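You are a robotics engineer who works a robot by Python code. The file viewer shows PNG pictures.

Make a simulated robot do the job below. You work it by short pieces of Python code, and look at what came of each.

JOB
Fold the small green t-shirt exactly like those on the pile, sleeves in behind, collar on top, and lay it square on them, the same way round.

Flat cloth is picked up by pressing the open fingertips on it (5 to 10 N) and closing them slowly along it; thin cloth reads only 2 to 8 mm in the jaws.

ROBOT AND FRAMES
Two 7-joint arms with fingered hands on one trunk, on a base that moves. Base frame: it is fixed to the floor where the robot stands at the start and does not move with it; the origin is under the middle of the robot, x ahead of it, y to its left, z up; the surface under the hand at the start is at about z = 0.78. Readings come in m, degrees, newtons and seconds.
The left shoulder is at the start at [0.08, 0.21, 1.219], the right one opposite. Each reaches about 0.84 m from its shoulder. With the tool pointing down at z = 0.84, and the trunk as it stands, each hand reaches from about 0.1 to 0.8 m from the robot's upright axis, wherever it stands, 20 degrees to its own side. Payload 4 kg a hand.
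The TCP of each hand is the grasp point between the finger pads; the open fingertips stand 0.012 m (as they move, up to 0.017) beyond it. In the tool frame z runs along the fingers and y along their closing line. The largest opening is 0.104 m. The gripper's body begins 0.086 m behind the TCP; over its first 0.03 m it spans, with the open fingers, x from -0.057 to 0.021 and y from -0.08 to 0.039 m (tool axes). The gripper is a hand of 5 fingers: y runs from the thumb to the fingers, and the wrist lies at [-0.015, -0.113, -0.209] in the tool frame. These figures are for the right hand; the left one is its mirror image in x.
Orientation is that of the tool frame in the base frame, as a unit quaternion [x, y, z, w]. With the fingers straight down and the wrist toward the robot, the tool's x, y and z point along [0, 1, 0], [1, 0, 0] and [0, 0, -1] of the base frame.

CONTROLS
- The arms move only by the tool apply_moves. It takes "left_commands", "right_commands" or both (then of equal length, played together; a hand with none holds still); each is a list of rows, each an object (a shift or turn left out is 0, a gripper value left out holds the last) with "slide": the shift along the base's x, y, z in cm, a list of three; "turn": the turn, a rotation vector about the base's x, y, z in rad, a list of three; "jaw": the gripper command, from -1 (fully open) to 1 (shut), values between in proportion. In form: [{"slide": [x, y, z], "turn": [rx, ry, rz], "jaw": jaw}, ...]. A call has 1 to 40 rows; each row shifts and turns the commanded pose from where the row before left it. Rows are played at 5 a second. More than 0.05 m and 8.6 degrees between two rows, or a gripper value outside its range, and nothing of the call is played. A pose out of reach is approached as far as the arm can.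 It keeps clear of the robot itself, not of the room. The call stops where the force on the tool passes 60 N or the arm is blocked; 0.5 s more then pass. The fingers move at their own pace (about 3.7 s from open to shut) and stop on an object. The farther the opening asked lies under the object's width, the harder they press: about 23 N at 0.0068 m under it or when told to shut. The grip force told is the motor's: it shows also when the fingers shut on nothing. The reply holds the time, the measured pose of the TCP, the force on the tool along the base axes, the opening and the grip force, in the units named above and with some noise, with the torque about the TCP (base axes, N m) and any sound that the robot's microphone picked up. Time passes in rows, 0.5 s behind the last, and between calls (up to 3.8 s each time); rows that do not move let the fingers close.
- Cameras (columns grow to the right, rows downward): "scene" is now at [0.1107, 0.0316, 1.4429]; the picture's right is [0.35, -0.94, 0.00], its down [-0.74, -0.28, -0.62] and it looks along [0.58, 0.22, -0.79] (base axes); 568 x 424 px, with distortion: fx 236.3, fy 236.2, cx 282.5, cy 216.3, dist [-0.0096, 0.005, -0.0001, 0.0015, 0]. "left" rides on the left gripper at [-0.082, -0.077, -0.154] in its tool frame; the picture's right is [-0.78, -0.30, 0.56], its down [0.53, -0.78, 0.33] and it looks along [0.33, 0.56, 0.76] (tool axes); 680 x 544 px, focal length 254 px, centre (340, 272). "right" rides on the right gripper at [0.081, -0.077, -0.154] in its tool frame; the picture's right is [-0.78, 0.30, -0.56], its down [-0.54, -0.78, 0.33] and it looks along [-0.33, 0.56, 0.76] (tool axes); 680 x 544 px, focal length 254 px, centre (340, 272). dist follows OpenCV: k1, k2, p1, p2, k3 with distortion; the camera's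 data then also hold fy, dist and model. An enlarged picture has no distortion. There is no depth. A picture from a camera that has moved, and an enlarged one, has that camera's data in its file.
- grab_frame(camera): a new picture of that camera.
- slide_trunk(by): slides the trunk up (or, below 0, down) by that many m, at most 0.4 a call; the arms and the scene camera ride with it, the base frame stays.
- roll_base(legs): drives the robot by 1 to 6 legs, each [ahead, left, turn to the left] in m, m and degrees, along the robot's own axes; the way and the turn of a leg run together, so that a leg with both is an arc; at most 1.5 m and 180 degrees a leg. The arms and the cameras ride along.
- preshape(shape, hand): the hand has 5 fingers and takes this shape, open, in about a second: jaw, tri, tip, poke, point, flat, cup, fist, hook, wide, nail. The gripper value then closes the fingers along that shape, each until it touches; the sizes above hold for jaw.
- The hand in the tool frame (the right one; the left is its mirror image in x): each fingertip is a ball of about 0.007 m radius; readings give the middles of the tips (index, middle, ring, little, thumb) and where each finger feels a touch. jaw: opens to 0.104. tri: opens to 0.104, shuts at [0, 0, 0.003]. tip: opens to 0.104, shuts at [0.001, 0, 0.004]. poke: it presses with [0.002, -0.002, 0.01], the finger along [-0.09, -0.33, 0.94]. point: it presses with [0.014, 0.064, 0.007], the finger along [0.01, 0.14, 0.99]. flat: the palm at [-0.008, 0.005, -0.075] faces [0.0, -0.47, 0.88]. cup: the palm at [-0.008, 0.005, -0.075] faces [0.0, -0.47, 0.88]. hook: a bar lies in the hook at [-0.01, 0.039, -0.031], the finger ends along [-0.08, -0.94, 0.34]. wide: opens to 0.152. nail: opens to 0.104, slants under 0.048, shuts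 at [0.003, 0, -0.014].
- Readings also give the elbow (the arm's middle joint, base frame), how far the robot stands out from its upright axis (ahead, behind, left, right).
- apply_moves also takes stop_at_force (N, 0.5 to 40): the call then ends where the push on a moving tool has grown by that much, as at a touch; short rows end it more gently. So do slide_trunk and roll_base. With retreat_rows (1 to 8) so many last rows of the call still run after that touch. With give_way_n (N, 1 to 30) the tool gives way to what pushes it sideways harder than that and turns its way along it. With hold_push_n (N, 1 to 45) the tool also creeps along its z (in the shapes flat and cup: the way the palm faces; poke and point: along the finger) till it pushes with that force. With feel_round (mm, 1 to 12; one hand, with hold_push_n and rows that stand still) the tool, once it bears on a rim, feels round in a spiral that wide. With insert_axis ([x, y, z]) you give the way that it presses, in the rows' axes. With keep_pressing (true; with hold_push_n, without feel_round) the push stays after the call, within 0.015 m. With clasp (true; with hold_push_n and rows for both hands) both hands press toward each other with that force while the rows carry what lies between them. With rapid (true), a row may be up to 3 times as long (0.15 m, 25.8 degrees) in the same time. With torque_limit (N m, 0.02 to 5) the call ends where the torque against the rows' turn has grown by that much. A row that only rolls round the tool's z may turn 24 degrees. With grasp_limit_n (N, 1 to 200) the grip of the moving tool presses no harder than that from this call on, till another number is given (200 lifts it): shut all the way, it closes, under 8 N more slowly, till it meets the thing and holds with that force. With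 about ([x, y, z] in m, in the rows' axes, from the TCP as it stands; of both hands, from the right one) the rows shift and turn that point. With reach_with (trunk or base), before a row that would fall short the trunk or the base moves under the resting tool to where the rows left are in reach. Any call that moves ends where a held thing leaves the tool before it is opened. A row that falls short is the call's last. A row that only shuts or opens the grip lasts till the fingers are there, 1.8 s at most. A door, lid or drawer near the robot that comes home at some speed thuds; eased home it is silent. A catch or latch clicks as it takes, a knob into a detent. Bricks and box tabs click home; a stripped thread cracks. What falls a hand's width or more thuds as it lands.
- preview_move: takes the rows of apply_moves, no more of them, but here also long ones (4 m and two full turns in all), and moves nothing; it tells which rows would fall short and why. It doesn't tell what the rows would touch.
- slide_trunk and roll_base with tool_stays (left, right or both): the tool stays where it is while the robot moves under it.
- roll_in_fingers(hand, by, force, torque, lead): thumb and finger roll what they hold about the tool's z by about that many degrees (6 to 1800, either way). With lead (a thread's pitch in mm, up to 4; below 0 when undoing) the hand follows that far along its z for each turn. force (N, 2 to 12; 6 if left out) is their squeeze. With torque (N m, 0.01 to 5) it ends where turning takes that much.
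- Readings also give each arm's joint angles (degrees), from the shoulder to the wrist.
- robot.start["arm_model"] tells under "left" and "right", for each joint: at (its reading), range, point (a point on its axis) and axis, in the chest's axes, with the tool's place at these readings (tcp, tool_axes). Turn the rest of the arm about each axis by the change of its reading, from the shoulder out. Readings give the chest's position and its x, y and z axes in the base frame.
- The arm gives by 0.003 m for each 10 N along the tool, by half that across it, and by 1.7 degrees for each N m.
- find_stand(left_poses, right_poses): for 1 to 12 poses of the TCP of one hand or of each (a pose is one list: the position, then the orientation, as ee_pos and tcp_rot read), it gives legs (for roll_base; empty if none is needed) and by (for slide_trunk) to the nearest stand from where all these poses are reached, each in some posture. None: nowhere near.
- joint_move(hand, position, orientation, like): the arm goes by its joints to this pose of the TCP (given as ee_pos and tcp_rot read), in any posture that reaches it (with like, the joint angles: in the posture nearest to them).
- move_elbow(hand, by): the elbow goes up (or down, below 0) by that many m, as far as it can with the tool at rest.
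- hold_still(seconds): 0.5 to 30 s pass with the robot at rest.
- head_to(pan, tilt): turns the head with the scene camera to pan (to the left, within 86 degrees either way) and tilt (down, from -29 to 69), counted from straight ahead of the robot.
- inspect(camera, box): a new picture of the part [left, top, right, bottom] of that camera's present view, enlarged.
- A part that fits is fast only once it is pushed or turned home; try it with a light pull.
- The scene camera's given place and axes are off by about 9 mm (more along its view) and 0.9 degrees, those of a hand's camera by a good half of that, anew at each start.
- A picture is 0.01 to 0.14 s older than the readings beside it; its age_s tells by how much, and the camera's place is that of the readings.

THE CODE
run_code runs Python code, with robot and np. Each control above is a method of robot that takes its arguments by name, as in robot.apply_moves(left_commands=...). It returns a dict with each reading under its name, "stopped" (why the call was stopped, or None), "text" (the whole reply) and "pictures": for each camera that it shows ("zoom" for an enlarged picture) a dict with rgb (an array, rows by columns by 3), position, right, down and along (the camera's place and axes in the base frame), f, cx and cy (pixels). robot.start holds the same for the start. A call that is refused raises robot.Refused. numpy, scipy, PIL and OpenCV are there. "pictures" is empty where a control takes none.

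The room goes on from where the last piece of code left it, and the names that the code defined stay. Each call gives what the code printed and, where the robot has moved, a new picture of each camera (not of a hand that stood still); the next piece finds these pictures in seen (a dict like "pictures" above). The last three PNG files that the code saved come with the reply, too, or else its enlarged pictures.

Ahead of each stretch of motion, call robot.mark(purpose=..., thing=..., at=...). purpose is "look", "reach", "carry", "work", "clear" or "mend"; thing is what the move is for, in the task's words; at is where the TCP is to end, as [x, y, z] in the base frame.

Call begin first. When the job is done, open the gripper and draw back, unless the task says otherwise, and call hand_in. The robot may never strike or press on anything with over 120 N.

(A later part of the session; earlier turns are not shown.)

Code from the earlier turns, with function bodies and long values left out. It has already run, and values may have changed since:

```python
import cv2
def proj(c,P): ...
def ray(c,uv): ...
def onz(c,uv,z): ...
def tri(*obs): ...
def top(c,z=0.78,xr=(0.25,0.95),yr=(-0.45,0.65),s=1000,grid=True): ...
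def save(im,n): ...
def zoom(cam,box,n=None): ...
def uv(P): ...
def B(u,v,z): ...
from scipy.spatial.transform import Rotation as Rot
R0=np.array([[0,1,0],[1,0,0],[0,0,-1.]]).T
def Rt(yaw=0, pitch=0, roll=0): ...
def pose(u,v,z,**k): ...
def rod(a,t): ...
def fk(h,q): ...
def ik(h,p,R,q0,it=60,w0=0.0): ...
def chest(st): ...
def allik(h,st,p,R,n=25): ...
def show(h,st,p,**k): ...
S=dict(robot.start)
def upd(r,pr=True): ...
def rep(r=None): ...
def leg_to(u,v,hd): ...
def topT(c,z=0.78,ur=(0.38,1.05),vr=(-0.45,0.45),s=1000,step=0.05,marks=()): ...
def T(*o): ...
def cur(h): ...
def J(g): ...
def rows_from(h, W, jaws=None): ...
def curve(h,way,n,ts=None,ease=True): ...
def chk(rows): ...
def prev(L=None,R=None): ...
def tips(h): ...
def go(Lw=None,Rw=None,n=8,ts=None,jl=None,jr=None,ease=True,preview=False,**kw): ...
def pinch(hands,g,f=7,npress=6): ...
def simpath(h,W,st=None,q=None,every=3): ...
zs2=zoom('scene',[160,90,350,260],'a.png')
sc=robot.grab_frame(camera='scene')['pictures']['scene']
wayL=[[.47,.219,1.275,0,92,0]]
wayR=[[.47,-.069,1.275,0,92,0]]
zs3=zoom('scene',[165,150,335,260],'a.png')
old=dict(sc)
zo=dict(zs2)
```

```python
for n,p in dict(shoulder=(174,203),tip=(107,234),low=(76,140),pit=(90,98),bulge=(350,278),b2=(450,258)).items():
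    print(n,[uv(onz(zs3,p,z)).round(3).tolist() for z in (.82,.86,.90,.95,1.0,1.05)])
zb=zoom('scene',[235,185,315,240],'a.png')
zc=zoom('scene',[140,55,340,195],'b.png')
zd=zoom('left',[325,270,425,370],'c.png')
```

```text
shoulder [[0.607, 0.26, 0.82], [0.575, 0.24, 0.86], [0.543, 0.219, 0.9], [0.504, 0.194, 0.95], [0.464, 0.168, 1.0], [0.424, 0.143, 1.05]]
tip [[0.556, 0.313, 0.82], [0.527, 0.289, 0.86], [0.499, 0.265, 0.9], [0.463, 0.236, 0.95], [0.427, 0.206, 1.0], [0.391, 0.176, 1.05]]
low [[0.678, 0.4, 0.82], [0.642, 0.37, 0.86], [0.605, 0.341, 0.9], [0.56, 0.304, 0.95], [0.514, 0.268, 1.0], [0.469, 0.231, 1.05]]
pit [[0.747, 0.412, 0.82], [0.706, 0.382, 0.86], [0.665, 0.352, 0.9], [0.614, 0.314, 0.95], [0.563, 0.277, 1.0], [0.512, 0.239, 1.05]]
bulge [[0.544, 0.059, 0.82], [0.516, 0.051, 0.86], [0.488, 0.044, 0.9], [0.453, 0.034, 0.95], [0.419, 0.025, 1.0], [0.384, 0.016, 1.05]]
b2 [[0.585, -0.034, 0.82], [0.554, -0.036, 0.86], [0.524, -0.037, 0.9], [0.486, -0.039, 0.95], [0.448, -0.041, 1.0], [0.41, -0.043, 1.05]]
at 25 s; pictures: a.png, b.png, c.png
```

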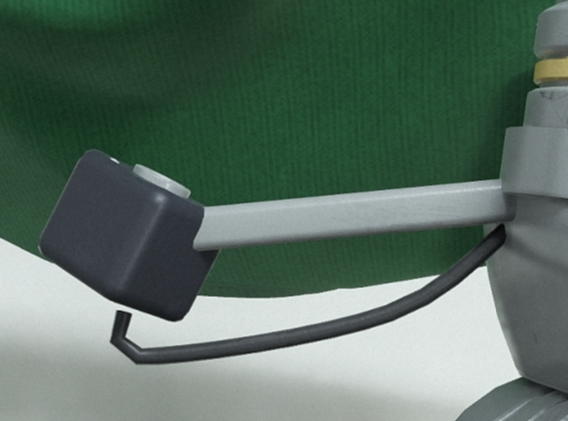

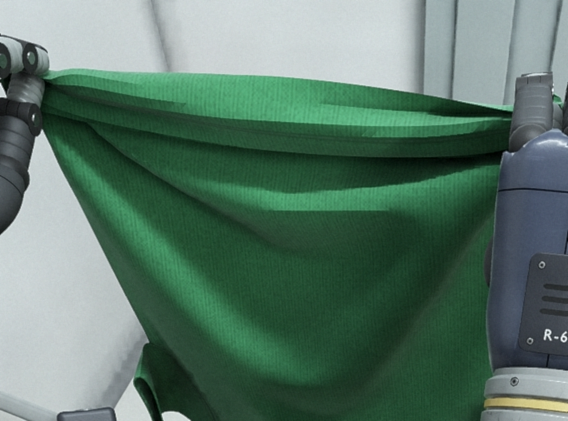

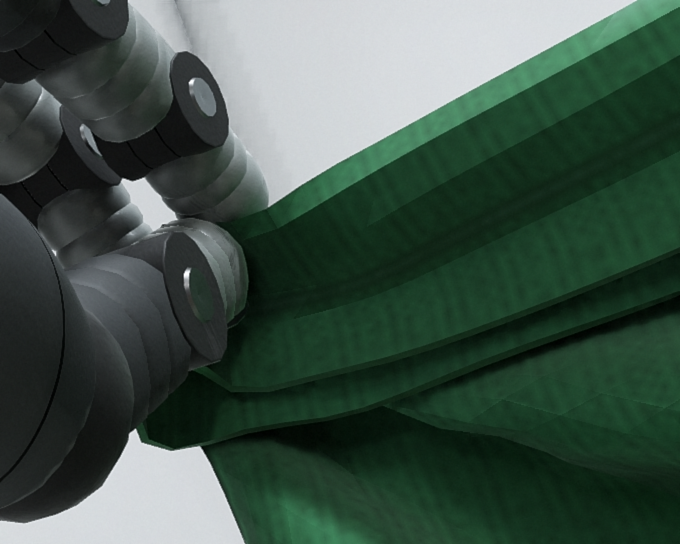

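```python
def cur(h):
    R=Rot.from_euler('z',-12.6,degrees=True)*Rot.from_quat(S[h+'_tcp_rot'])*Rot.from_matrix(R0).inv()
    y,p,ro=R.as_euler('ZYX',degrees=True); p=-p
    if p>75:
        d=R.apply([0,0,-1]); p=np.degrees(np.arctan2(d[0],-d[2])); y=ro=0
    return np.r_[uv(S[h+'_ee_pos']),y,p,ro]
wayL=[[.40,.221,1.24,0,92,0],[.425,.222,1.205,0,88,0],[.52,.223,1.18,0,80,0],[.60,.224,1.135,0,70,0],[.66,.224,1.085,0,62,0]]
wayR=[[w[0],w[1]-.288]+w[2:] for w in wayL]
ts=[0,.27,.40,.6,.8,1]
simpath('left',curve('left',wayL,26,ts),every=4);simpath('right',curve('right',wayR,26,ts),every=4)
go(wayL,wayR,n=26,ts=ts,preview=True)
```

```text
left [ 0.429  0.22   1.268  0.    92.068  0.   ] q [ 86.  20. -77. 130.  59.  -3. -31.] elb [0.01 0.24 0.94] wr [0.22 0.23 1.15] e 0.0000
left [ 0.4    0.221  1.244  0.    92.013  0.   ] q [ 107.   42. -106.  133.   75.   21.  -39.] elb [-0.07  0.32  1.  ] wr [0.2  0.24 1.12] e 0.0000
left [ 0.442  0.222  1.198  0.    86.296  0.   ] q [ 100.   39. -105.  125.   76.   19.  -43.] elb [-0.04  0.31  0.99] wr [0.23 0.24 1.1 ] e 0.0000
left [ 0.544  0.223  1.169  0.    77.317  0.   ] q [ 71.  41. -83. 110. 114.  17. -77.] elb [0.05 0.34 0.99] wr [0.31 0.24 1.1 ] e 0.0000
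left [ 0.613  0.224  1.126  0.    68.362  0.   ] q [ 58.  52. -82.  96. 127.  22. -80.] elb [0.11 0.37 1.03] wr [0.38 0.24 1.1 ] e 0.0000
left [ 0.651  0.224  1.094  0.    63.309  0.   ] q [ 51.  55. -81.  87. 131.  22. -80.] elb [0.14 0.37 1.05] wr [0.41 0.24 1.09] e 0.0002
left [ 0.66   0.224  1.085  0.    62.     0.   ] q [ 50.  56. -81.  85. 132.  22. -79.] elb [0.15 0.36 1.05] wr [0.42 0.24 1.08] e 0.0001
right [ 0.429 -0.068  1.268  0.    92.329  0.   ] q [ -87.   11.   41.  127. -109.  -37.   65.] elb [ 0.09 -0.23  0.92] wr [ 0.22 -0.08  1.15] e 0.0000
right [ 0.4   -0.067  1.244  0.    92.061  0.   ] q [ -93.    2.   37.  128. -113.  -49.   68.] elb [ 0.1  -0.28  0.92] wr [ 0.2  -0.08  1.12] e 0.0000
right [ 0.442 -0.066  1.198  0.    86.296  0.   ] q [ -90.    1.   41.  122. -108.  -48.   73.] elb [ 0.1  -0.29  0.92] wr [ 0.23 -0.08  1.1 ] e 0.0000
right [ 0.544 -0.065  1.169  0.    77.317  0.   ] q [-77.  17.  50. 112. -96. -27.  66.] elb [ 0.1  -0.19  0.93] wr [ 0.31 -0.08  1.1 ] e 0.0000
right [ 0.613 -0.064  1.126  0.    68.362  0.   ] q [-68.  28.  54. 101. -81. -18.  51.] elb [ 0.12 -0.14  0.95] wr [ 0.38 -0.08  1.1 ] e 0.0000
right [ 0.651 -0.064  1.094  0.    63.309  0.   ] q [-61.  32.  53.  94. -74. -16.  43.] elb [ 0.14 -0.13  0.96] wr [ 0.41 -0.08  1.09] e 0.0002
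right [ 0.66  -0.064  1.085  0.    62.     0.   ] q [-60.  33.  53.  91. -72. -16.  42.] elb [ 0.15 -0.12  0.96] wr [ 0.42 -0.08  1.08] e 0.0001
L (np.float64(2.91), np.float64(2.6))
R (np.float64(2.91), np.float64(2.6))
every row is in reach
at 25 s; pictures: scene
```

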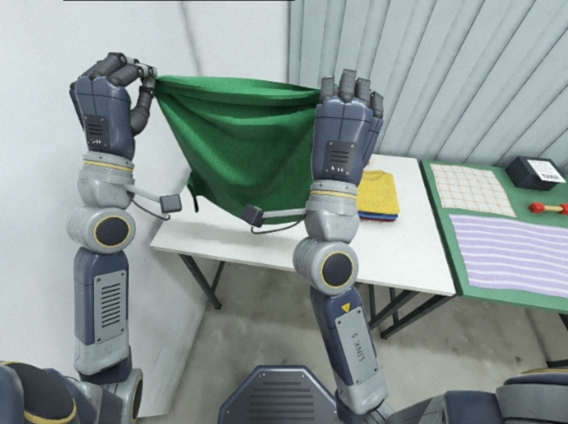

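```python
wayL=[[.412,.221,1.236,0,82,0],[.435,.222,1.203,0,75,0],[.52,.223,1.18,0,62,0],[.60,.224,1.135,0,52,0],[.66,.224,1.085,0,45,0]]
wayR=[[w[0],w[1]-.288]+w[2:] for w in wayL]
ts=[0,.25,.38,.58,.8,1]
simpath('left',curve('left',wayL,26,ts),every=3);simpath('right',curve('right',wayR,26,ts),every=3)
go(wayL,wayR,n=26,ts=ts,preview=True)
```

```text
left [ 0.444  0.22   1.269  0.    89.982  0.   ] q [ 70.  16. -59. 129.  53. -10. -29.] elb [0.04 0.22 0.93] wr [0.23 0.23 1.16] e 0.0001
left [ 0.418  0.22   1.253  0.    85.944  0.   ] q [ 87.  10. -69. 134.  62. -19. -38.] elb [0.02 0.19 0.92] wr [0.2  0.24 1.15] e 0.0001
left [ 0.416  0.221  1.225  0.    79.754  0.   ] q [ 93.   3. -72. 136.  63. -30. -41.] elb [0.02 0.15 0.92] wr [0.19 0.24 1.15] e 0.0000
left [ 0.459  0.222  1.194  0.    70.643  0.   ] q [ 76.  16. -64. 130.  36. -29. -11.] elb [0.03 0.22 0.93] wr [0.22 0.24 1.16] e 0.0000
left [ 0.53   0.223  1.176  0.    60.703  0.   ] q [ 54.  32. -50. 119.  21. -38.  10.] elb [0.09 0.28 0.96] wr [0.29 0.24 1.18] e 0.0000
left [ 0.584  0.224  1.146  0.    53.942  0.   ] q [ 45.  39. -48. 107.  19. -39.  14.] elb [0.13 0.3  0.98] wr [0.35 0.24 1.18] e 0.0000
left [ 0.624  0.224  1.117  0.    49.151  0.   ] q [ 40.  43. -48.  97.  18. -39.  16.] elb [0.16 0.3  0.99] wr [0.39 0.24 1.17] e 0.0000
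left [ 0.65   0.224  1.095  0.    46.127  0.   ] q [ 37.  46. -48.  90.  19. -37.  17.] elb [0.17 0.3  1.  ] wr [0.42 0.24 1.16] e 0.0001
left [ 0.66   0.224  1.085  0.    45.     0.   ] q [ 36.  47. -48.  87.  19. -36.  17.] elb [0.18 0.3  1.  ] wr [0.43 0.24 1.15] e 0.0001
right [ 0.443 -0.068  1.269  0.    90.17   0.   ] q [ -86.   15.   43.  126. -104.  -33.   60.] elb [ 0.09 -0.21  0.92] wr [ 0.23 -0.08  1.15] e 0.0000
right [ 0.418 -0.068  1.253  0.    86.013  0.   ] q [ -93.   11.   41.  129. -102.  -43.   54.] elb [ 0.09 -0.24  0.92] wr [ 0.2  -0.08  1.15] e 0.0000
right [ 0.416 -0.067  1.225  0.    79.74   0.   ] q [-97.   9.  41. 130. -97. -50.  51.] elb [ 0.09 -0.25  0.92] wr [ 0.19 -0.08  1.15] e 0.0000
right [ 0.459 -0.066  1.194  0.    70.643  0.   ] q [-91.  15.  45. 127. -83. -47.  42.] elb [ 0.09 -0.21  0.92] wr [ 0.22 -0.08  1.16] e 0.0000
right [ 0.53  -0.065  1.176  0.    60.703  0.   ] q [-78.  30.  48. 120. -61. -41.  20.] elb [ 0.1  -0.13  0.95] wr [ 0.29 -0.08  1.18] e 0.0000
right [ 0.584 -0.064  1.146  0.    53.942  0.   ] q [-68.  37.  49. 111. -52. -41.  12.] elb [ 0.13 -0.1   0.97] wr [ 0.35 -0.08  1.18] e 0.0000
right [ 0.624 -0.064  1.117  0.    49.151  0.   ] q [-61.  40.  49. 102. -47. -40.   8.] elb [ 0.16 -0.09  0.98] wr [ 0.39 -0.08  1.17] e 0.0000
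right [ 0.65  -0.064  1.095  0.    46.127  0.   ] q [-57.  42.  49.  96. -45. -39.   7.] elb [ 0.17 -0.09  0.99] wr [ 0.42 -0.08  1.16] e 0.0001
right [ 0.66  -0.064  1.085  0.    45.     0.   ] q [-56.  43.  49.  94. -45. -38.   7.] elb [ 0.18 -0.09  0.99] wr [ 0.43 -0.08  1.15] e 0.0001
L (np.float64(2.56), np.float64(3.6))
R (np.float64(2.56), np.float64(3.6))
every row is in reach
at 25 s; pictures: scene
```

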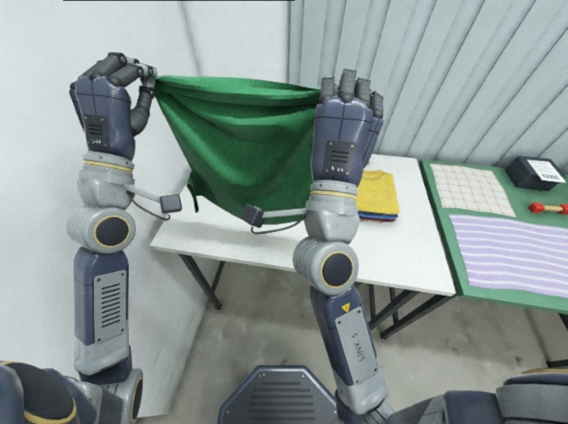

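```python
wayL=[[.412,.221,1.232,0,82,0],[.435,.222,1.19,0,73,0],[.52,.223,1.168,0,61,0],[.60,.224,1.125,0,51,0]]
wayR=[[w[0],w[1]-.288]+w[2:] for w in wayL]
robot.mark(purpose='work',thing='green t-shirt, lay it face down',at=B(.875,.224,.81).tolist())
r=go(wayL,wayR,n=22,ts=[0,.3,.47,.72,1])
zs3=zoom('scene',[160,120,350,270],'a.png')
```

```text
left uvz [0.6001 0.224  1.1243] ypr -0.6 51.3 0.7 F [0.4 1.  0.2] gap 0.002 grip 23.3 elbow [0.138 0.291 0.976] q [42.5, 38.7, -47.2, 103.6, 18.1, -39.4, 13.0]
right uvz [ 0.6008 -0.0644  1.1245] ypr 0.1 50.8 -0.2 F [-2.9 -0.1 -0.1] gap 0.002 grip 23.3 elbow [ 0.149 -0.118  0.963] q [-61.6, 34.4, 43.3, 107.9, -48.9, -43.8, 13.9]
t 30.3 base [-0.005  -0.0745] hd 9.6 chest z 1.2186 out [0.67, 0.27, 0.41, 0.3]
at 31 s; pictures: scene, right, left, a.png
```

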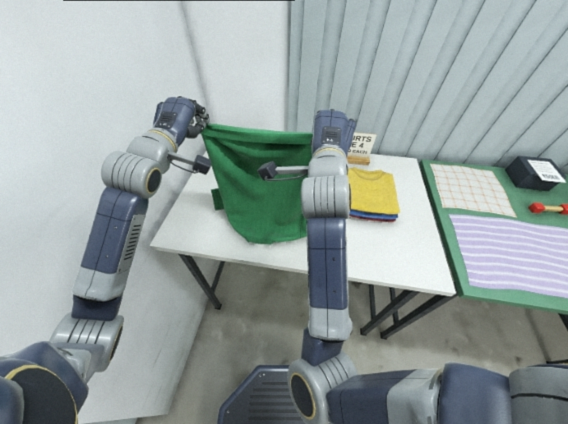

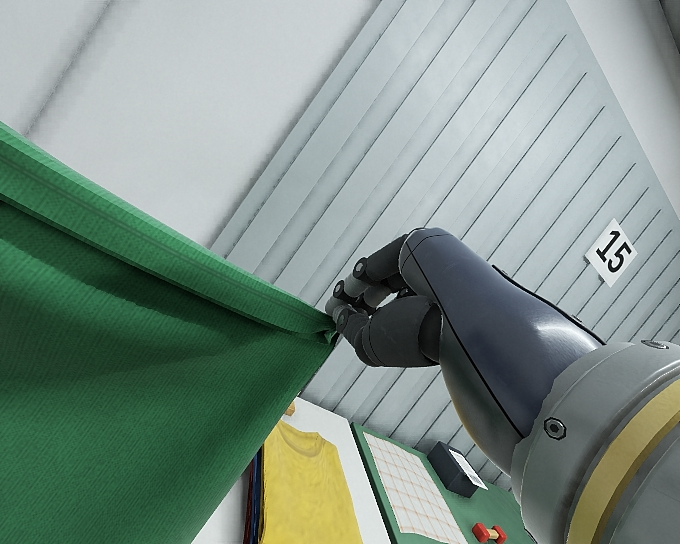

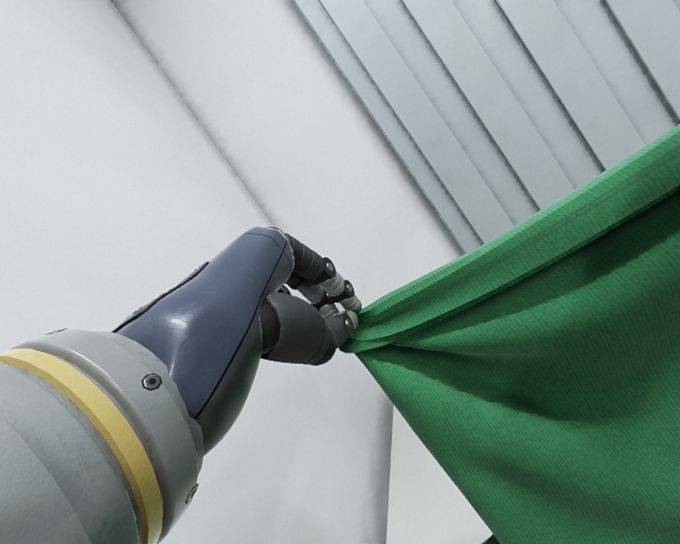

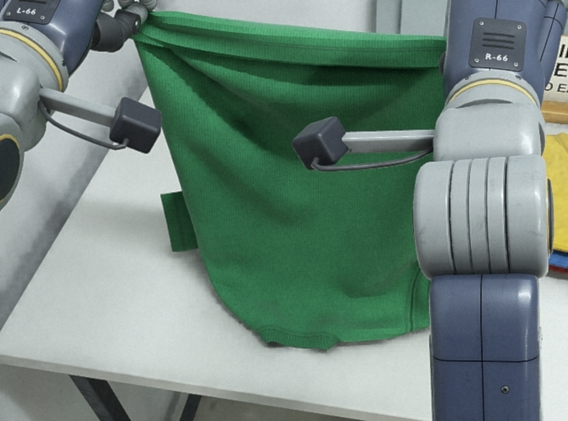

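```python
za=zoom('scene',[200,175,275,250],'a.png')
zb=zoom('right',[270,290,370,370],'b.png')
save(topT(zs3,0.782,(.40,.80),(-.15,.42),1500),'c.png')
```

```text
at 32 s; pictures: a.png, b.png, c.png
```

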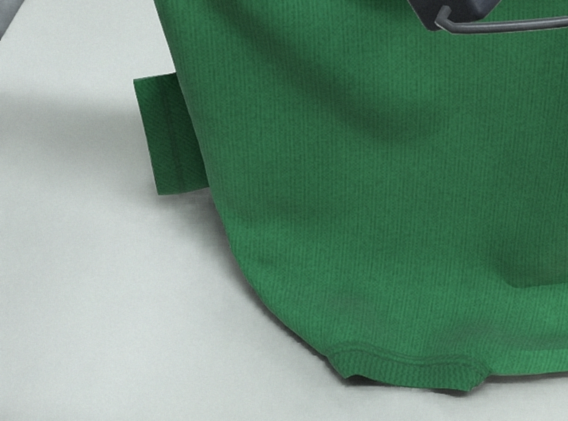

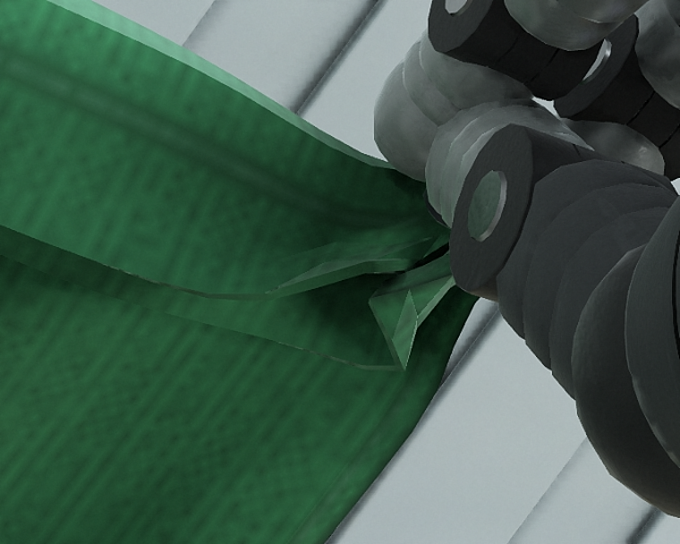

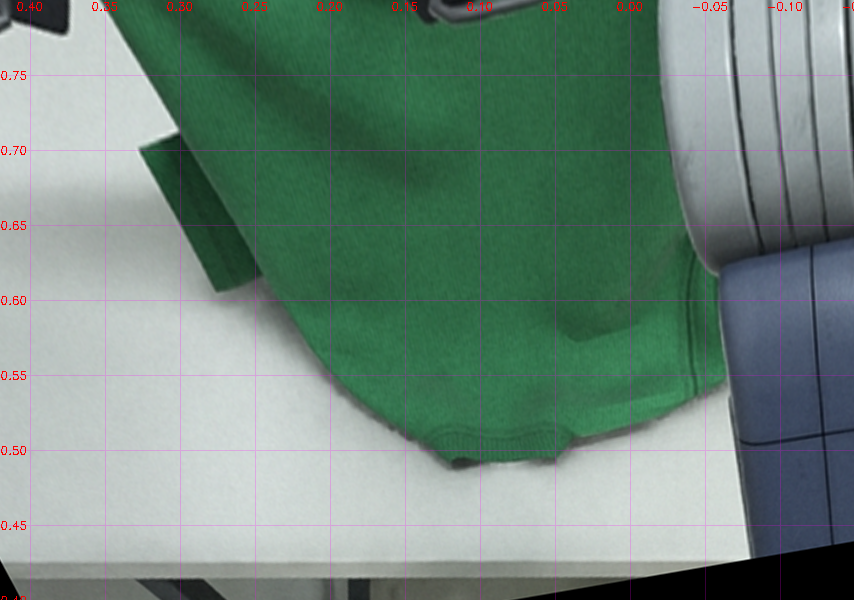

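```python
def wrist(h,w):
    o=np.array([-0.015 if h=='right' else 0.015,-0.113,0.0]); o[2]=-0.209
    return uv(B(*w[:3])+Rt(*w[3:6]).apply(o))
def shoulder(h,st):
    a=np.radians(st[2]); y=0.21 if h=='left' else -0.21
    return np.array([st[0]+0.0775*np.cos(a)-y*np.sin(a),st[1]+0.0775*np.sin(a)+y*np.cos(a),st[3]])
c=0.09
PS=[('left',[.90,c+.144,.81,0,25,0]),('right',[.90,c-.144,.81,0,25,0]),
('left',[.605,c+.245,.79,0,0,0]),('left',[.605,c-.06,.81,0,0,0]),('right',[.89,c+.15,.79,35,0,0]),('right',[.89,c+.03,.81,35,0,0]),
('right',[.605,c-.245,.79,0,0,0]),('right',[.605,c+.06,.81,0,0,0]),('left',[.89,c-.15,.79,-25,0,0]),
('left',[.91,c+.065,.79,-25,0,0]),('right',[.91,c-.065,.79,25,0,0]),('left',[.53,c+.065,.79,-25,0,0]),('right',[.53,c-.065,.79,25,0,0])]
for st in [(.24,-.03,15,1.219),(.27,-.03,15,1.219),(.27,-.02,20,1.219),(.29,-.02,15,1.219),(.27,-.02,15,1.15),(.27,0,12,1.219)]:
    print(st,[round(float(np.linalg.norm(wrist(h,w)-shoulder(h,st))),2) for h,w in PS], shoulder('left',st).round(2))
```

```text
(0.24, -0.03, 15, 1.219) [0.53, 0.46, 0.36, 0.34, 0.62, 0.54, 0.26, 0.42, 0.61, 0.6, 0.53, 0.28, 0.29] [0.26 0.19 1.22]
(0.27, -0.03, 15, 1.219) [0.5, 0.43, 0.34, 0.32, 0.6, 0.52, 0.24, 0.41, 0.58, 0.57, 0.5, 0.26, 0.28] [0.29 0.19 1.22]
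(0.27, -0.02, 20, 1.219) [0.52, 0.42, 0.34, 0.34, 0.57, 0.5, 0.23, 0.39, 0.6, 0.59, 0.48, 0.27, 0.27] [0.27 0.2  1.22]
(0.29, -0.02, 15, 1.219) [0.48, 0.42, 0.32, 0.31, 0.58, 0.5, 0.23, 0.4, 0.57, 0.55, 0.48, 0.25, 0.28] [0.31 0.2  1.22]
(0.27, -0.02, 15, 1.15) [0.47, 0.39, 0.29, 0.29, 0.57, 0.49, 0.18, 0.37, 0.56, 0.54, 0.47, 0.21, 0.23] [0.29 0.2  1.15]
(0.27, 0, 12, 1.219) [0.49, 0.43, 0.32, 0.33, 0.59, 0.52, 0.24, 0.39, 0.58, 0.56, 0.5, 0.26, 0.27] [0.3  0.22 1.22]
at 32 s; pictures: none, as the robot has not moved
```

```python
wayL=[[.695,.228,1.055,0,44,0],[.78,.231,.97,0,40,0]]
wayR=[[w[0],w[1]-.288]+w[2:] for w in wayL]
simpath('left',curve('left',wayL,12),every=6)
r=go(wayL,wayR,n=12)
zs3=zoom('scene',[170,130,360,270],'a.png')
```

```text
left [ 0.695  0.228  1.055  0.    44.     0.   ] q [ 31.  48. -46.  76.  19. -30.  15.] elb [0.2  0.29 1.01] wr [0.47 0.24 1.13] e 0.0000
left [ 0.78   0.231  0.97   0.    40.     0.   ] q [ 18.  60. -51.  39.  30. -11.  13.] elb [0.26 0.27 1.06] wr [0.56 0.25 1.06] e 0.0000
left uvz [0.7805 0.2315 0.9699] ypr 0.3 39.8 -0.6 F [-1.3  1.1  0.6] gap 0.002 grip 23.2 elbow [0.257 0.273 1.055] q [18.1, 59.3, -50.8, 40.7, 29.5, -11.4, 13.0]
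right uvz [ 0.7793 -0.0574  0.9697] ypr -0.2 40.3 0.1 F [-0.1  0.7  0. ] gap 0.002 grip 22.9 elbow [ 0.257 -0.101  1.02 ] q [-36.2, 50.9, 48.5, 55.9, -59.5, -18.4, 24.7]
t 34.6 base [-0.005  -0.0745] hd 9.6 chest z 1.219 out [0.85, 0.27, 0.37, 0.3]
at 35 s; pictures: scene, right, left, a.png
```

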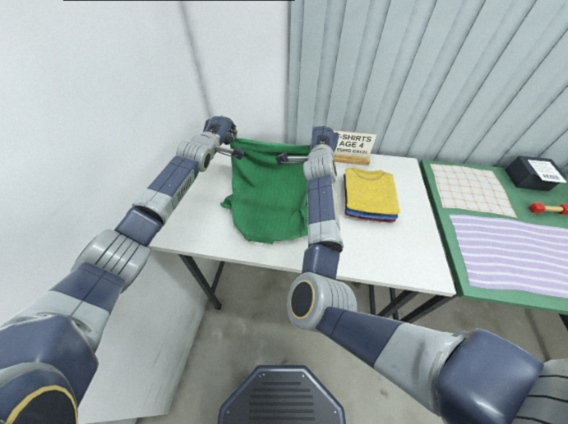

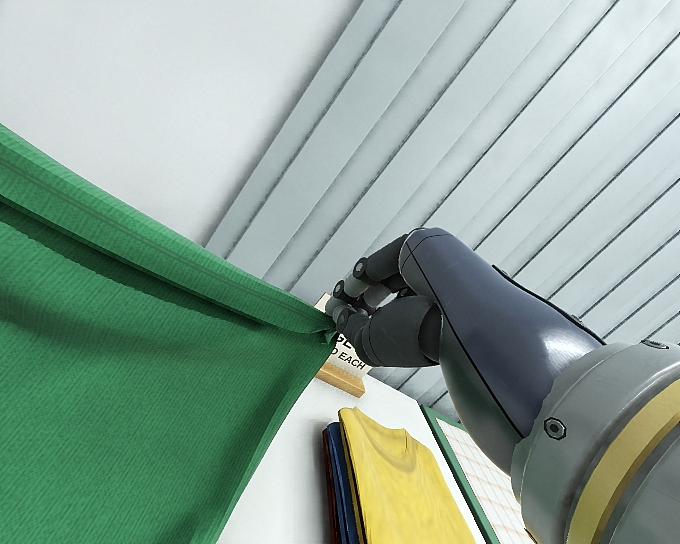

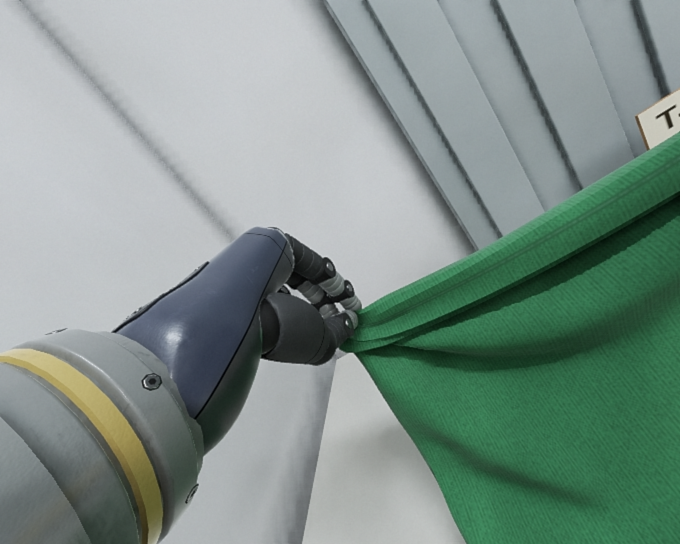

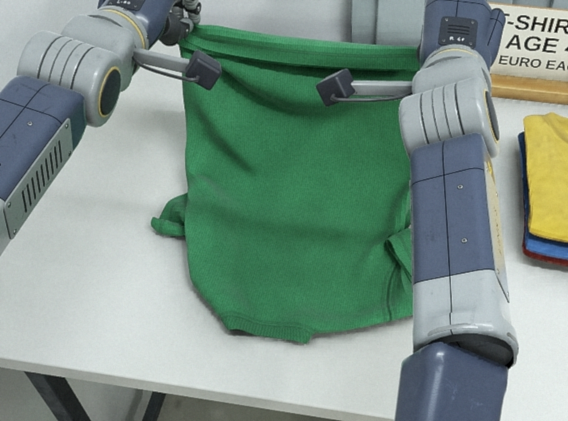

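```python
za=zoom('scene',[210,180,275,245],'a.png')
zb=zoom('scene',[275,185,340,250],'b.png')
save(topT(zs3,0.782,(.42,.80),(-.2,.40),1500),'c.png')
```

```text
at 35 s; pictures: a.png, b.png, c.png
```

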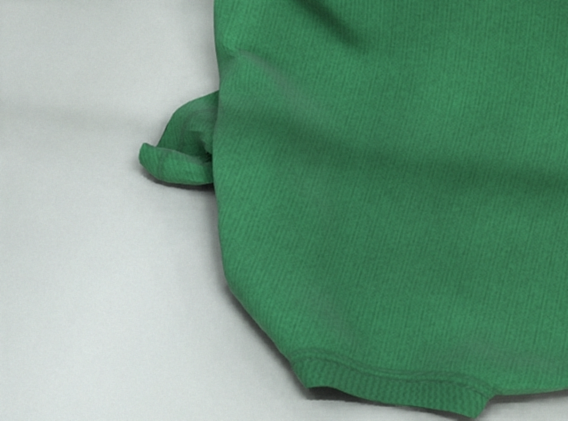

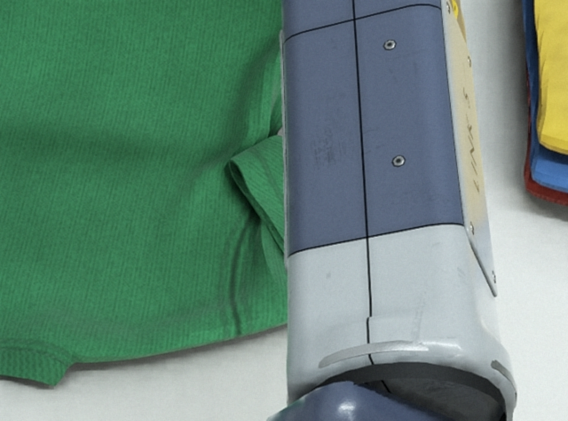

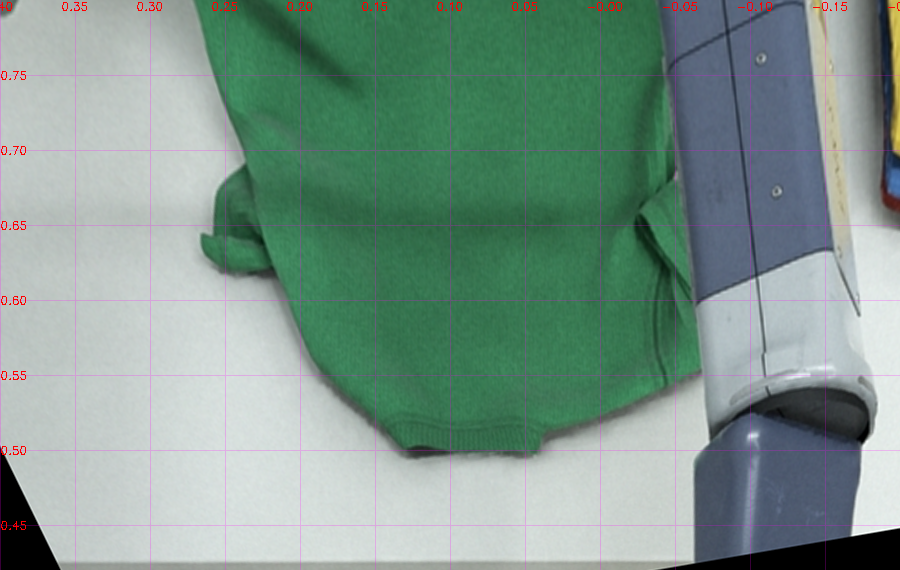

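```python
st0=np.array([-.005,-.0745,9.6,1.219]); st1=np.array([.285,-.035,17,1.219])
for h in('left','right'):
    q=np.array(S[h+'_joint angles']); w=cur(h)
    for i,s in enumerate(np.linspace(0,1,21)):
        o=simpath(h,[w],st=st0+(st1-st0)*s,q=q,every=0); q=o[0][0]
        if i%5==0: print(h,s,q.round(0),o[0][1].round(2),'%.4f'%o[0][3])
    v=w[1]
    simpath(h,np.linspace(w,[.9,v,.81,0,20,0],8),st=st1,q=q,every=4)
print(leg_to(*st1[:3]))
```

```text
left 0.0 [ 17.  61. -53.  37.  33.  -9.  12.] [0.26 0.27 1.06] 0.0001
left 0.25 [ 23.  47. -46.  62.  18. -21.  15.] [0.27 0.28 1.  ] 0.0000
left 0.5 [ 30.  35. -48.  81.  14. -28.  13.] [0.28 0.29 0.97] 0.0000
left 0.75 [ 38.  23. -53.  96.  13. -33.   7.] [0.28 0.27 0.94] 0.0000
left 1.0 [ 51.   7. -59. 110.  18. -37. -10.] [0.29 0.22 0.92] 0.0000
left [ 0.832  0.232  0.901  0.185 31.319 -0.355] q [ 38.  20. -57.  92.  11. -35.   7.] elb [0.34 0.27 0.93] wr [0.63 0.25 1.02] e 0.0000
left [ 0.9    0.232  0.81   0.    20.     0.   ] q [ 19.  37. -54.  61.  14. -30.  17.] elb [0.43 0.3  0.97] wr [0.72 0.25 0.97] e 0.0000
right 0.0 [-35.  52.  49.  53. -62. -17.  26.] [ 0.26 -0.1   1.02] 0.0000
right 0.25 [-45.  38.  49.  77. -46. -26.  18.] [ 0.27 -0.1   0.97] 0.0000
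right 0.5 [-57.  24.  53.  95. -45. -35.  24.] [ 0.29 -0.13  0.94] 0.0000
right 0.75 [-74.   6.  56. 110. -49. -47.  41.] [ 0.33 -0.21  0.92] 0.0000
right 1.0 [-81. -16.  44. 122. -54. -67.  61.] [ 0.42 -0.31  0.93] 0.0000
right [ 0.831 -0.057  0.901 -0.11  31.59   0.068] q [-78.  -6.  57. 108. -43. -54.  50.] elb [ 0.41 -0.26  0.92] wr [ 0.62 -0.07  1.02] e 0.0000
right [ 0.9   -0.057  0.81   0.    20.     0.   ] q [-58.  19.  65.  85. -32. -37.  18.] elb [ 0.43 -0.12  0.93] wr [ 0.72 -0.07  0.97] e 0.0000
[0.2914878033481847, -0.028278181411283257, 7.400000000000002]
at 35 s; pictures: none, as the robot has not moved
```

```python
r=upd(robot.roll_base(legs=[leg_to(*st1[:3])],tool_stays='both'))
```

```text
left uvz [0.7818 0.229  0.9698] ypr 0.3 39.6 -0.4 F [0.2 0.6 1.4] gap 0.002 grip 23.6 elbow [0.294 0.211 0.92 ] q [53.9, 5.8, -61.2, 111.1, 17.6, -37.7, -11.0]
right uvz [ 0.7811 -0.0586  0.9702] ypr -0.2 39.8 -0.0 F [-0.1  1.1 -0.8] gap 0.002 grip 23.0 elbow [ 0.427 -0.315  0.935] q [-81.4, -16.1, 43.1, 122.9, -54.2, -68.5, 61.4]
t 41.9 base [ 0.2895 -0.0382] hd 16.7 chest z 1.219 out [0.58, 0.27, 0.3, 0.38]
at 42 s; pictures: scene
```

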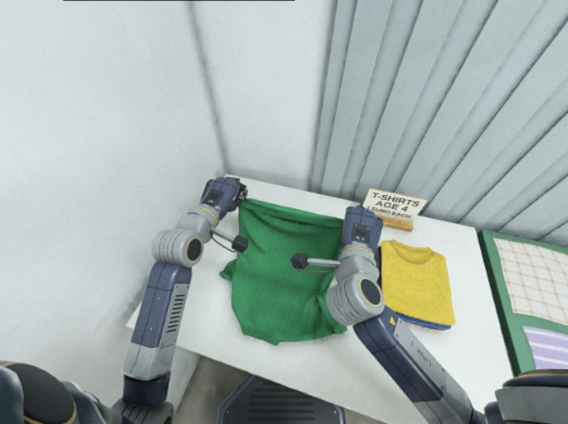

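```python
wayL=[[.85,.233,.89,0,25,0],[.905,.236,.812,0,4,0]]
wayR=[[w[0],w[1]-.289]+w[2:] for w in wayL]
r=go(wayL,wayR,n=12)
zs3=zoom('scene',[195,170,405,360],'a.png')
save(topT(zs3,0.782,(.42,1.02),(-.25,.42),1300),'b.png')
```

```text
left uvz [0.9046 0.2362 0.8123] ypr -0.2 3.9 0.1 F [-0.7  0.3  2.2] gap 0.002 grip 23.0 elbow [0.48  0.309 1.008] q [13.9, 47.7, -52.3, 53.9, 28.0, -47.8, 12.0]
right uvz [ 0.9043 -0.053   0.8119] ypr 0.1 3.9 0.2 F [-1.1  2.1 -1.5] gap 0.002 grip 22.8 elbow [ 0.478 -0.076  0.958] q [-45.9, 31.5, 60.2, 81.4, -29.2, -56.2, 3.5]
t 45.3 base [ 0.2894 -0.0382] hd 16.7 chest z 1.2189 out [0.72, 0.27, 0.35, 0.3]
at 45 s; pictures: scene, right, left, a.png, b.png
```

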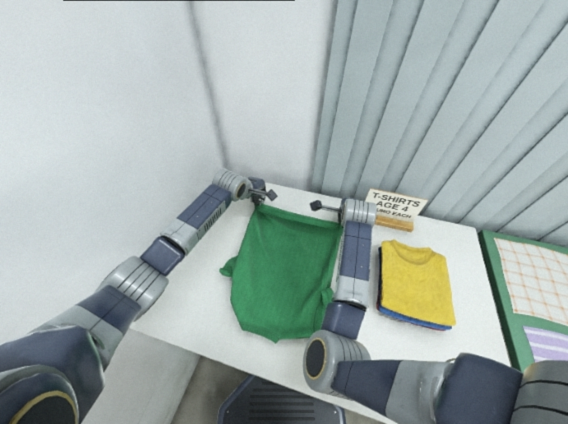

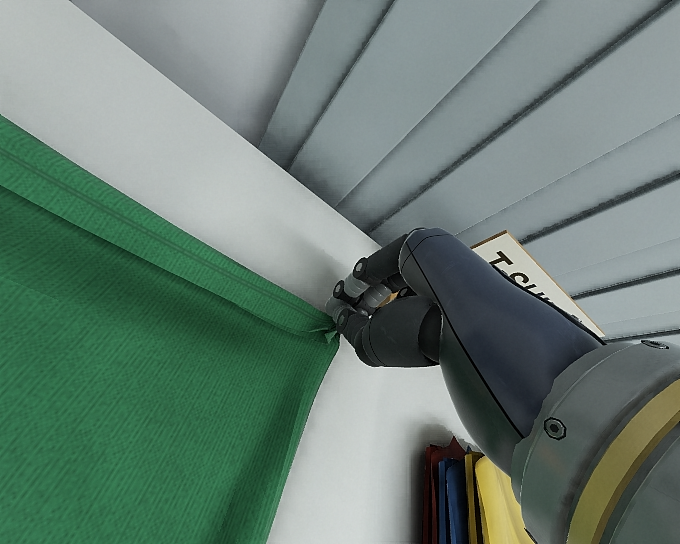

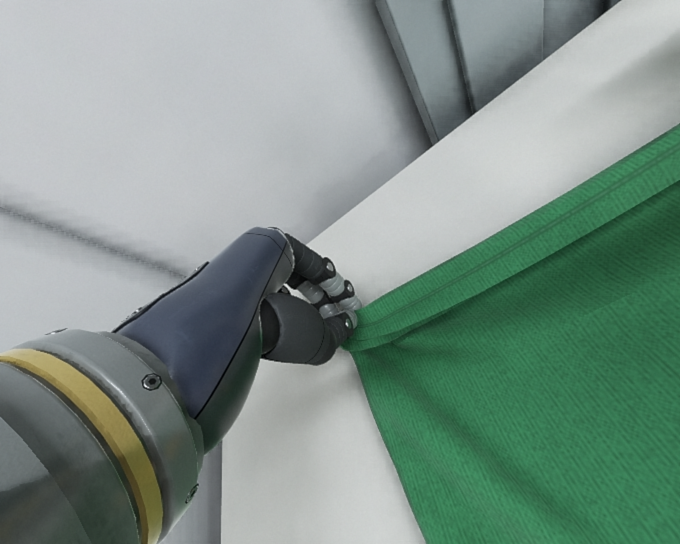

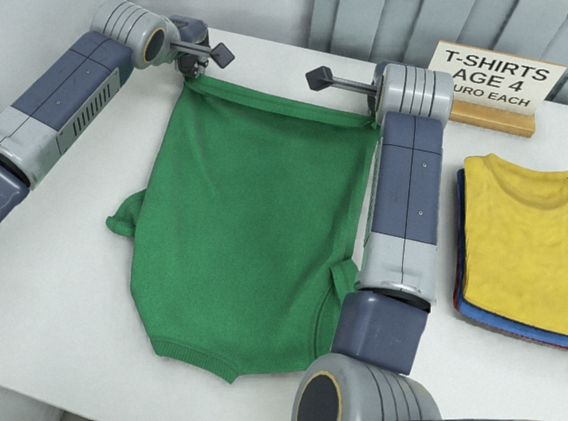

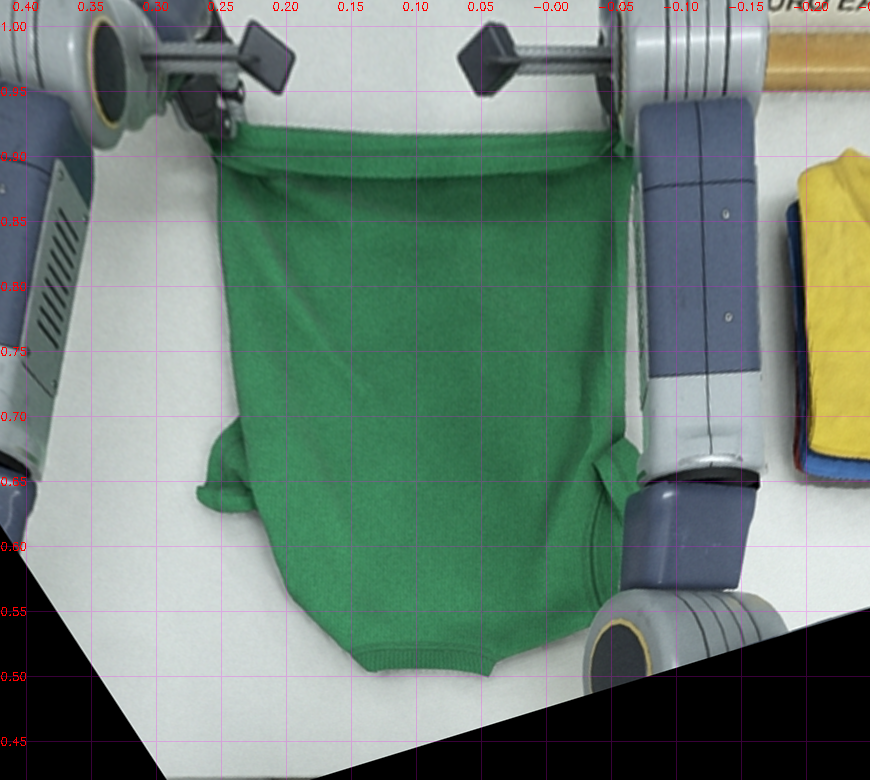

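```python
robot.mark(purpose='clear',thing='green t-shirt',at=B(.89,.236,.88).tolist())
wayL=[[.909,.237,.812,0,4,0],[.909,.238,.835,0,5,0],[.89,.24,.88,0,10,0]]
wayR=[[.909,-.051,.812,0,4,0],[.909,-.05,.835,0,5,0],[.89,-.05,.88,0,10,0]]
r=go(wayL,wayR,n=12,ts=[0,.45,.7,1],jl=J(.036),jr=J(.036),ease=False)
zs3=zoom('scene',[195,170,405,360],'a.png')
save(topT(zs3,0.782,(.42,1.02),(-.25,.42),1300),'b.png')
```

```text
left uvz [0.8902 0.2411 0.8809] ypr 0.2 10.3 -0.2 F [-1.   0.5  0.3] gap 0.0363 grip 0.1 elbow [0.455 0.326 1.   ] q [21.5, 45.4, -53.1, 70.8, 24.6, -53.7, 14.5]
right uvz [ 0.8901 -0.05    0.8806] ypr 0.1 9.9 -0.3 F [-0.2  0.6 -1.8] gap 0.0359 grip 0.1 elbow [ 0.461 -0.076  0.955] q [-52.1, 30.5, 59.3, 94.1, -31.0, -61.7, 4.4]
t 48.2 base [ 0.2894 -0.0382] hd 16.7 chest z 1.219 out [0.72, 0.27, 0.38, 0.3]
at 48 s; pictures: scene, right, left, a.png, b.png
```

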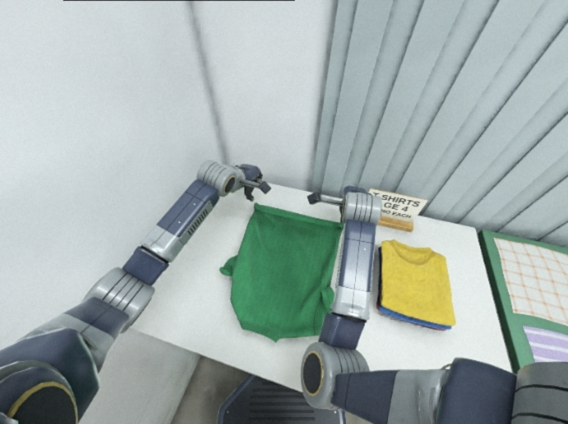

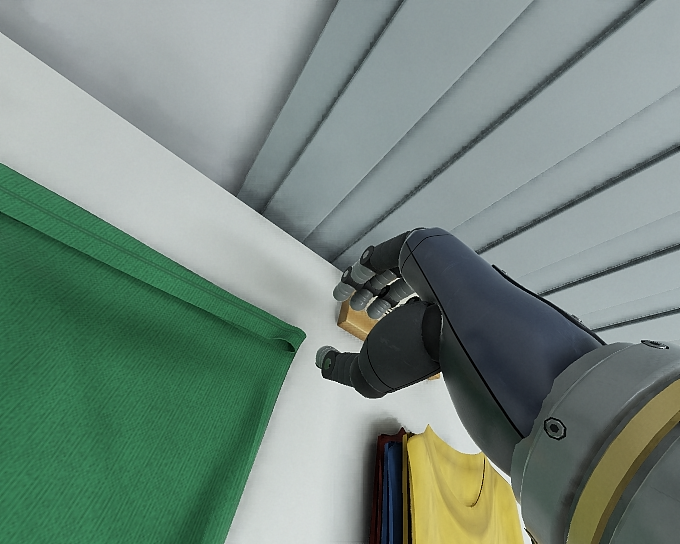

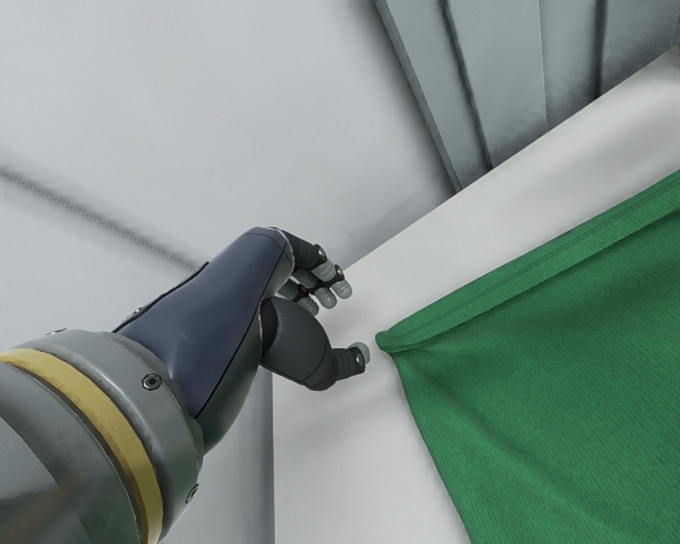

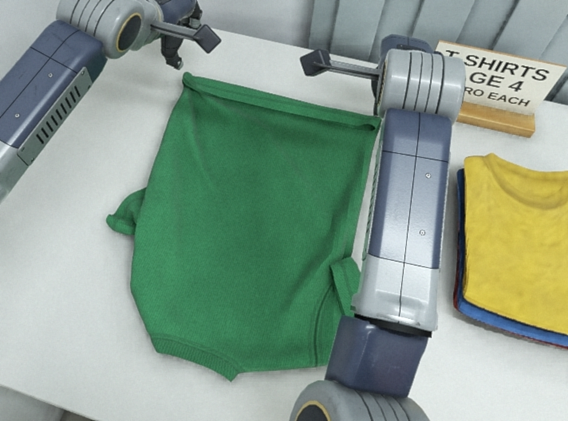

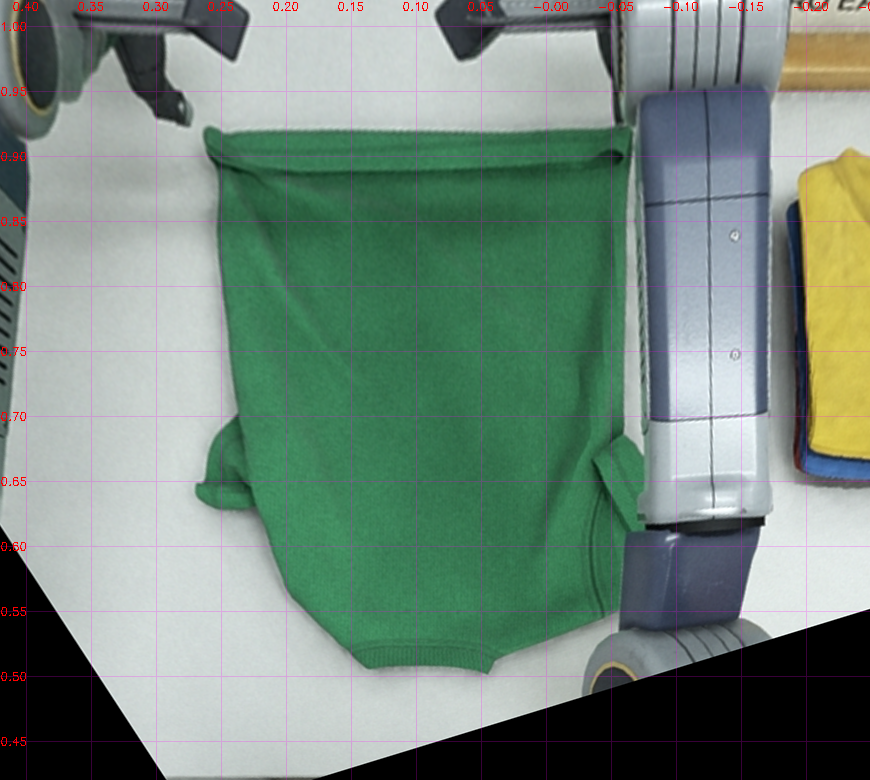

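```python
za=zoom('left',[355,290,475,390],'a.png')
zb=zoom('right',[210,295,330,395],'b.png')
zc=zoom('scene',[208,240,268,320],'c.png')
```

```text
at 48 s; pictures: a.png, b.png, c.png
```

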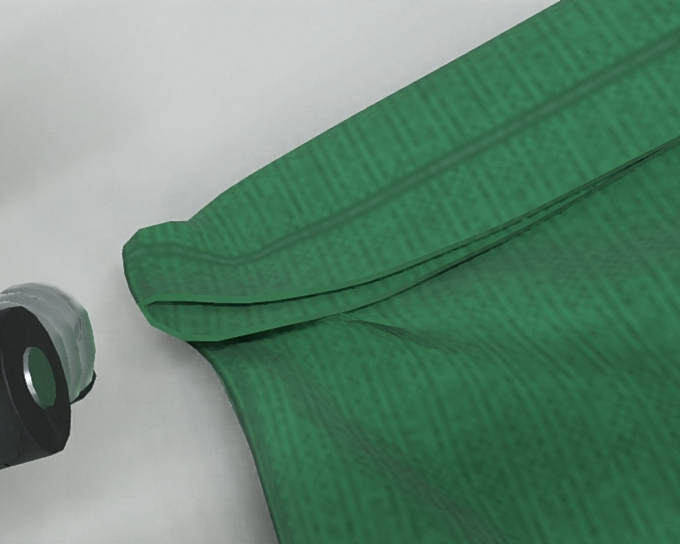

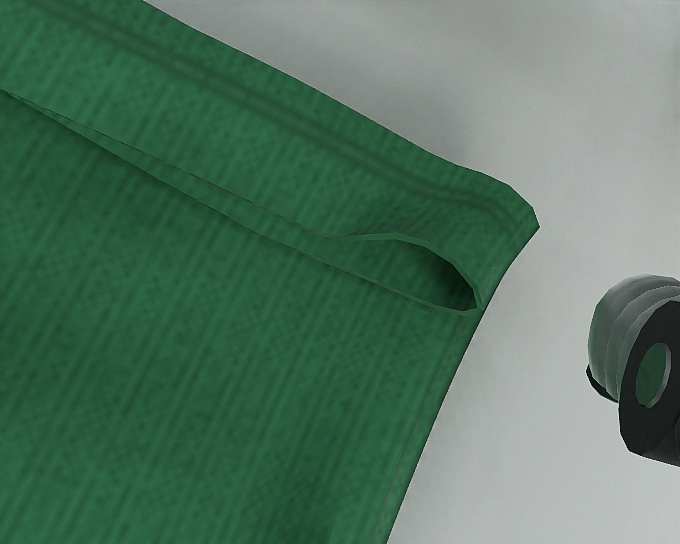

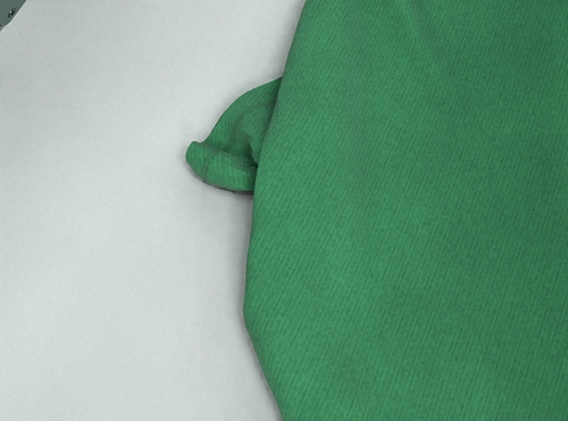

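```python
robot.mark(purpose='mend',thing='green t-shirt, smooth the turned hem',at=B(.935,.185,.796).tolist())
wayL=[[.845,.195,.825,-17,0,0],[.85,.186,.7965,-20,0,0],[.94,.186,.7955,-20,0,0],[.94,.186,.83,-20,5,0]]
wayR=[[.845,-.005,.825,17,0,0],[.85,.004,.7965,20,0,0],[.94,.004,.7955,20,0,0],[.94,.004,.83,20,5,0]]
ts=[0,.2,.36,.85,1]
simpath('left',curve('left',wayL,26,ts,False),every=5)
go(wayL,wayR,n=26,ts=ts,ease=False,preview=True)
```

```text
left [  0.845   0.196   0.827 -16.747   0.022  -0.   ] q [ 21.  45. -58.  68.  39. -57.  -4.] elb [0.45 0.32 1.  ] wr [0.74 0.24 1.04] e 0.0002
left [  0.852   0.186   0.796 -20.      0.      0.   ] q [ 19.  44. -58.  61.  42. -52.  -9.] elb [0.46 0.32 1.  ] wr [0.75 0.24 1.01] e 0.0000
left [  0.891   0.186   0.796 -20.      0.      0.   ] q [ 11.  51. -56.  48.  48. -48. -13.] elb [0.5  0.3  1.02] wr [0.79 0.24 1.01] e 0.0000
left [  0.934   0.186   0.796 -20.      0.      0.   ] q [  1.  59. -51.  28.  57. -43. -23.] elb [0.54 0.28 1.05] wr [0.83 0.24 1.  ] e 0.0000
left [  0.94    0.186   0.818 -20.      3.307   0.   ] q [  4.  58. -52.  34.  56. -43. -21.] elb [0.53 0.29 1.05] wr [0.83 0.24 1.02] e 0.0000
left [  0.94    0.186   0.83  -20.      5.      0.   ] q [  6.  57. -52.  38.  55. -43. -20.] elb [0.53 0.29 1.05] wr [0.82 0.24 1.03] e 0.0000
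L (np.float64(2.22), np.float64(5.5))
R (np.float64(2.19), np.float64(5.3))
every row is in reach
at 48 s; pictures: scene
```

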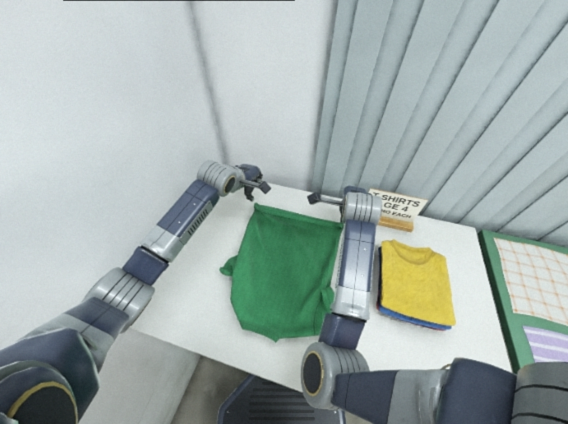

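```python
r=go(wayL[:3],wayR[:3],n=22,ts=[0,.24,.42,1],ease=False)
zs3=zoom('scene',[195,170,405,360],'a.png')
save(topT(zs3,0.782,(.42,1.02),(-.25,.42),1300),'b.png')
```

```text
left uvz [0.941  0.1856 0.7951] ypr -20.1 -0.2 -0.0 F [-1.2  0.4  2.2] gap 0.0367 grip 0.1 elbow [0.543 0.27  1.057] q [-1.0, 59.7, -49.6, 25.3, 57.0, -42.7, -24.4]
right uvz [0.9401 0.0041 0.794 ] ypr 19.9 0.2 0.1 F [-1.   1.8 -0.5] gap 0.0359 grip 0.0 elbow [ 0.535 -0.062  0.985] q [-32.9, 41.0, 53.2, 63.0, -20.1, -54.7, -19.2]
t 53.6 base [ 0.2894 -0.0382] hd 16.7 chest z 1.2194 out [0.76, 0.27, 0.3, 0.3]
at 54 s; pictures: scene, right, left, a.png, b.png
```

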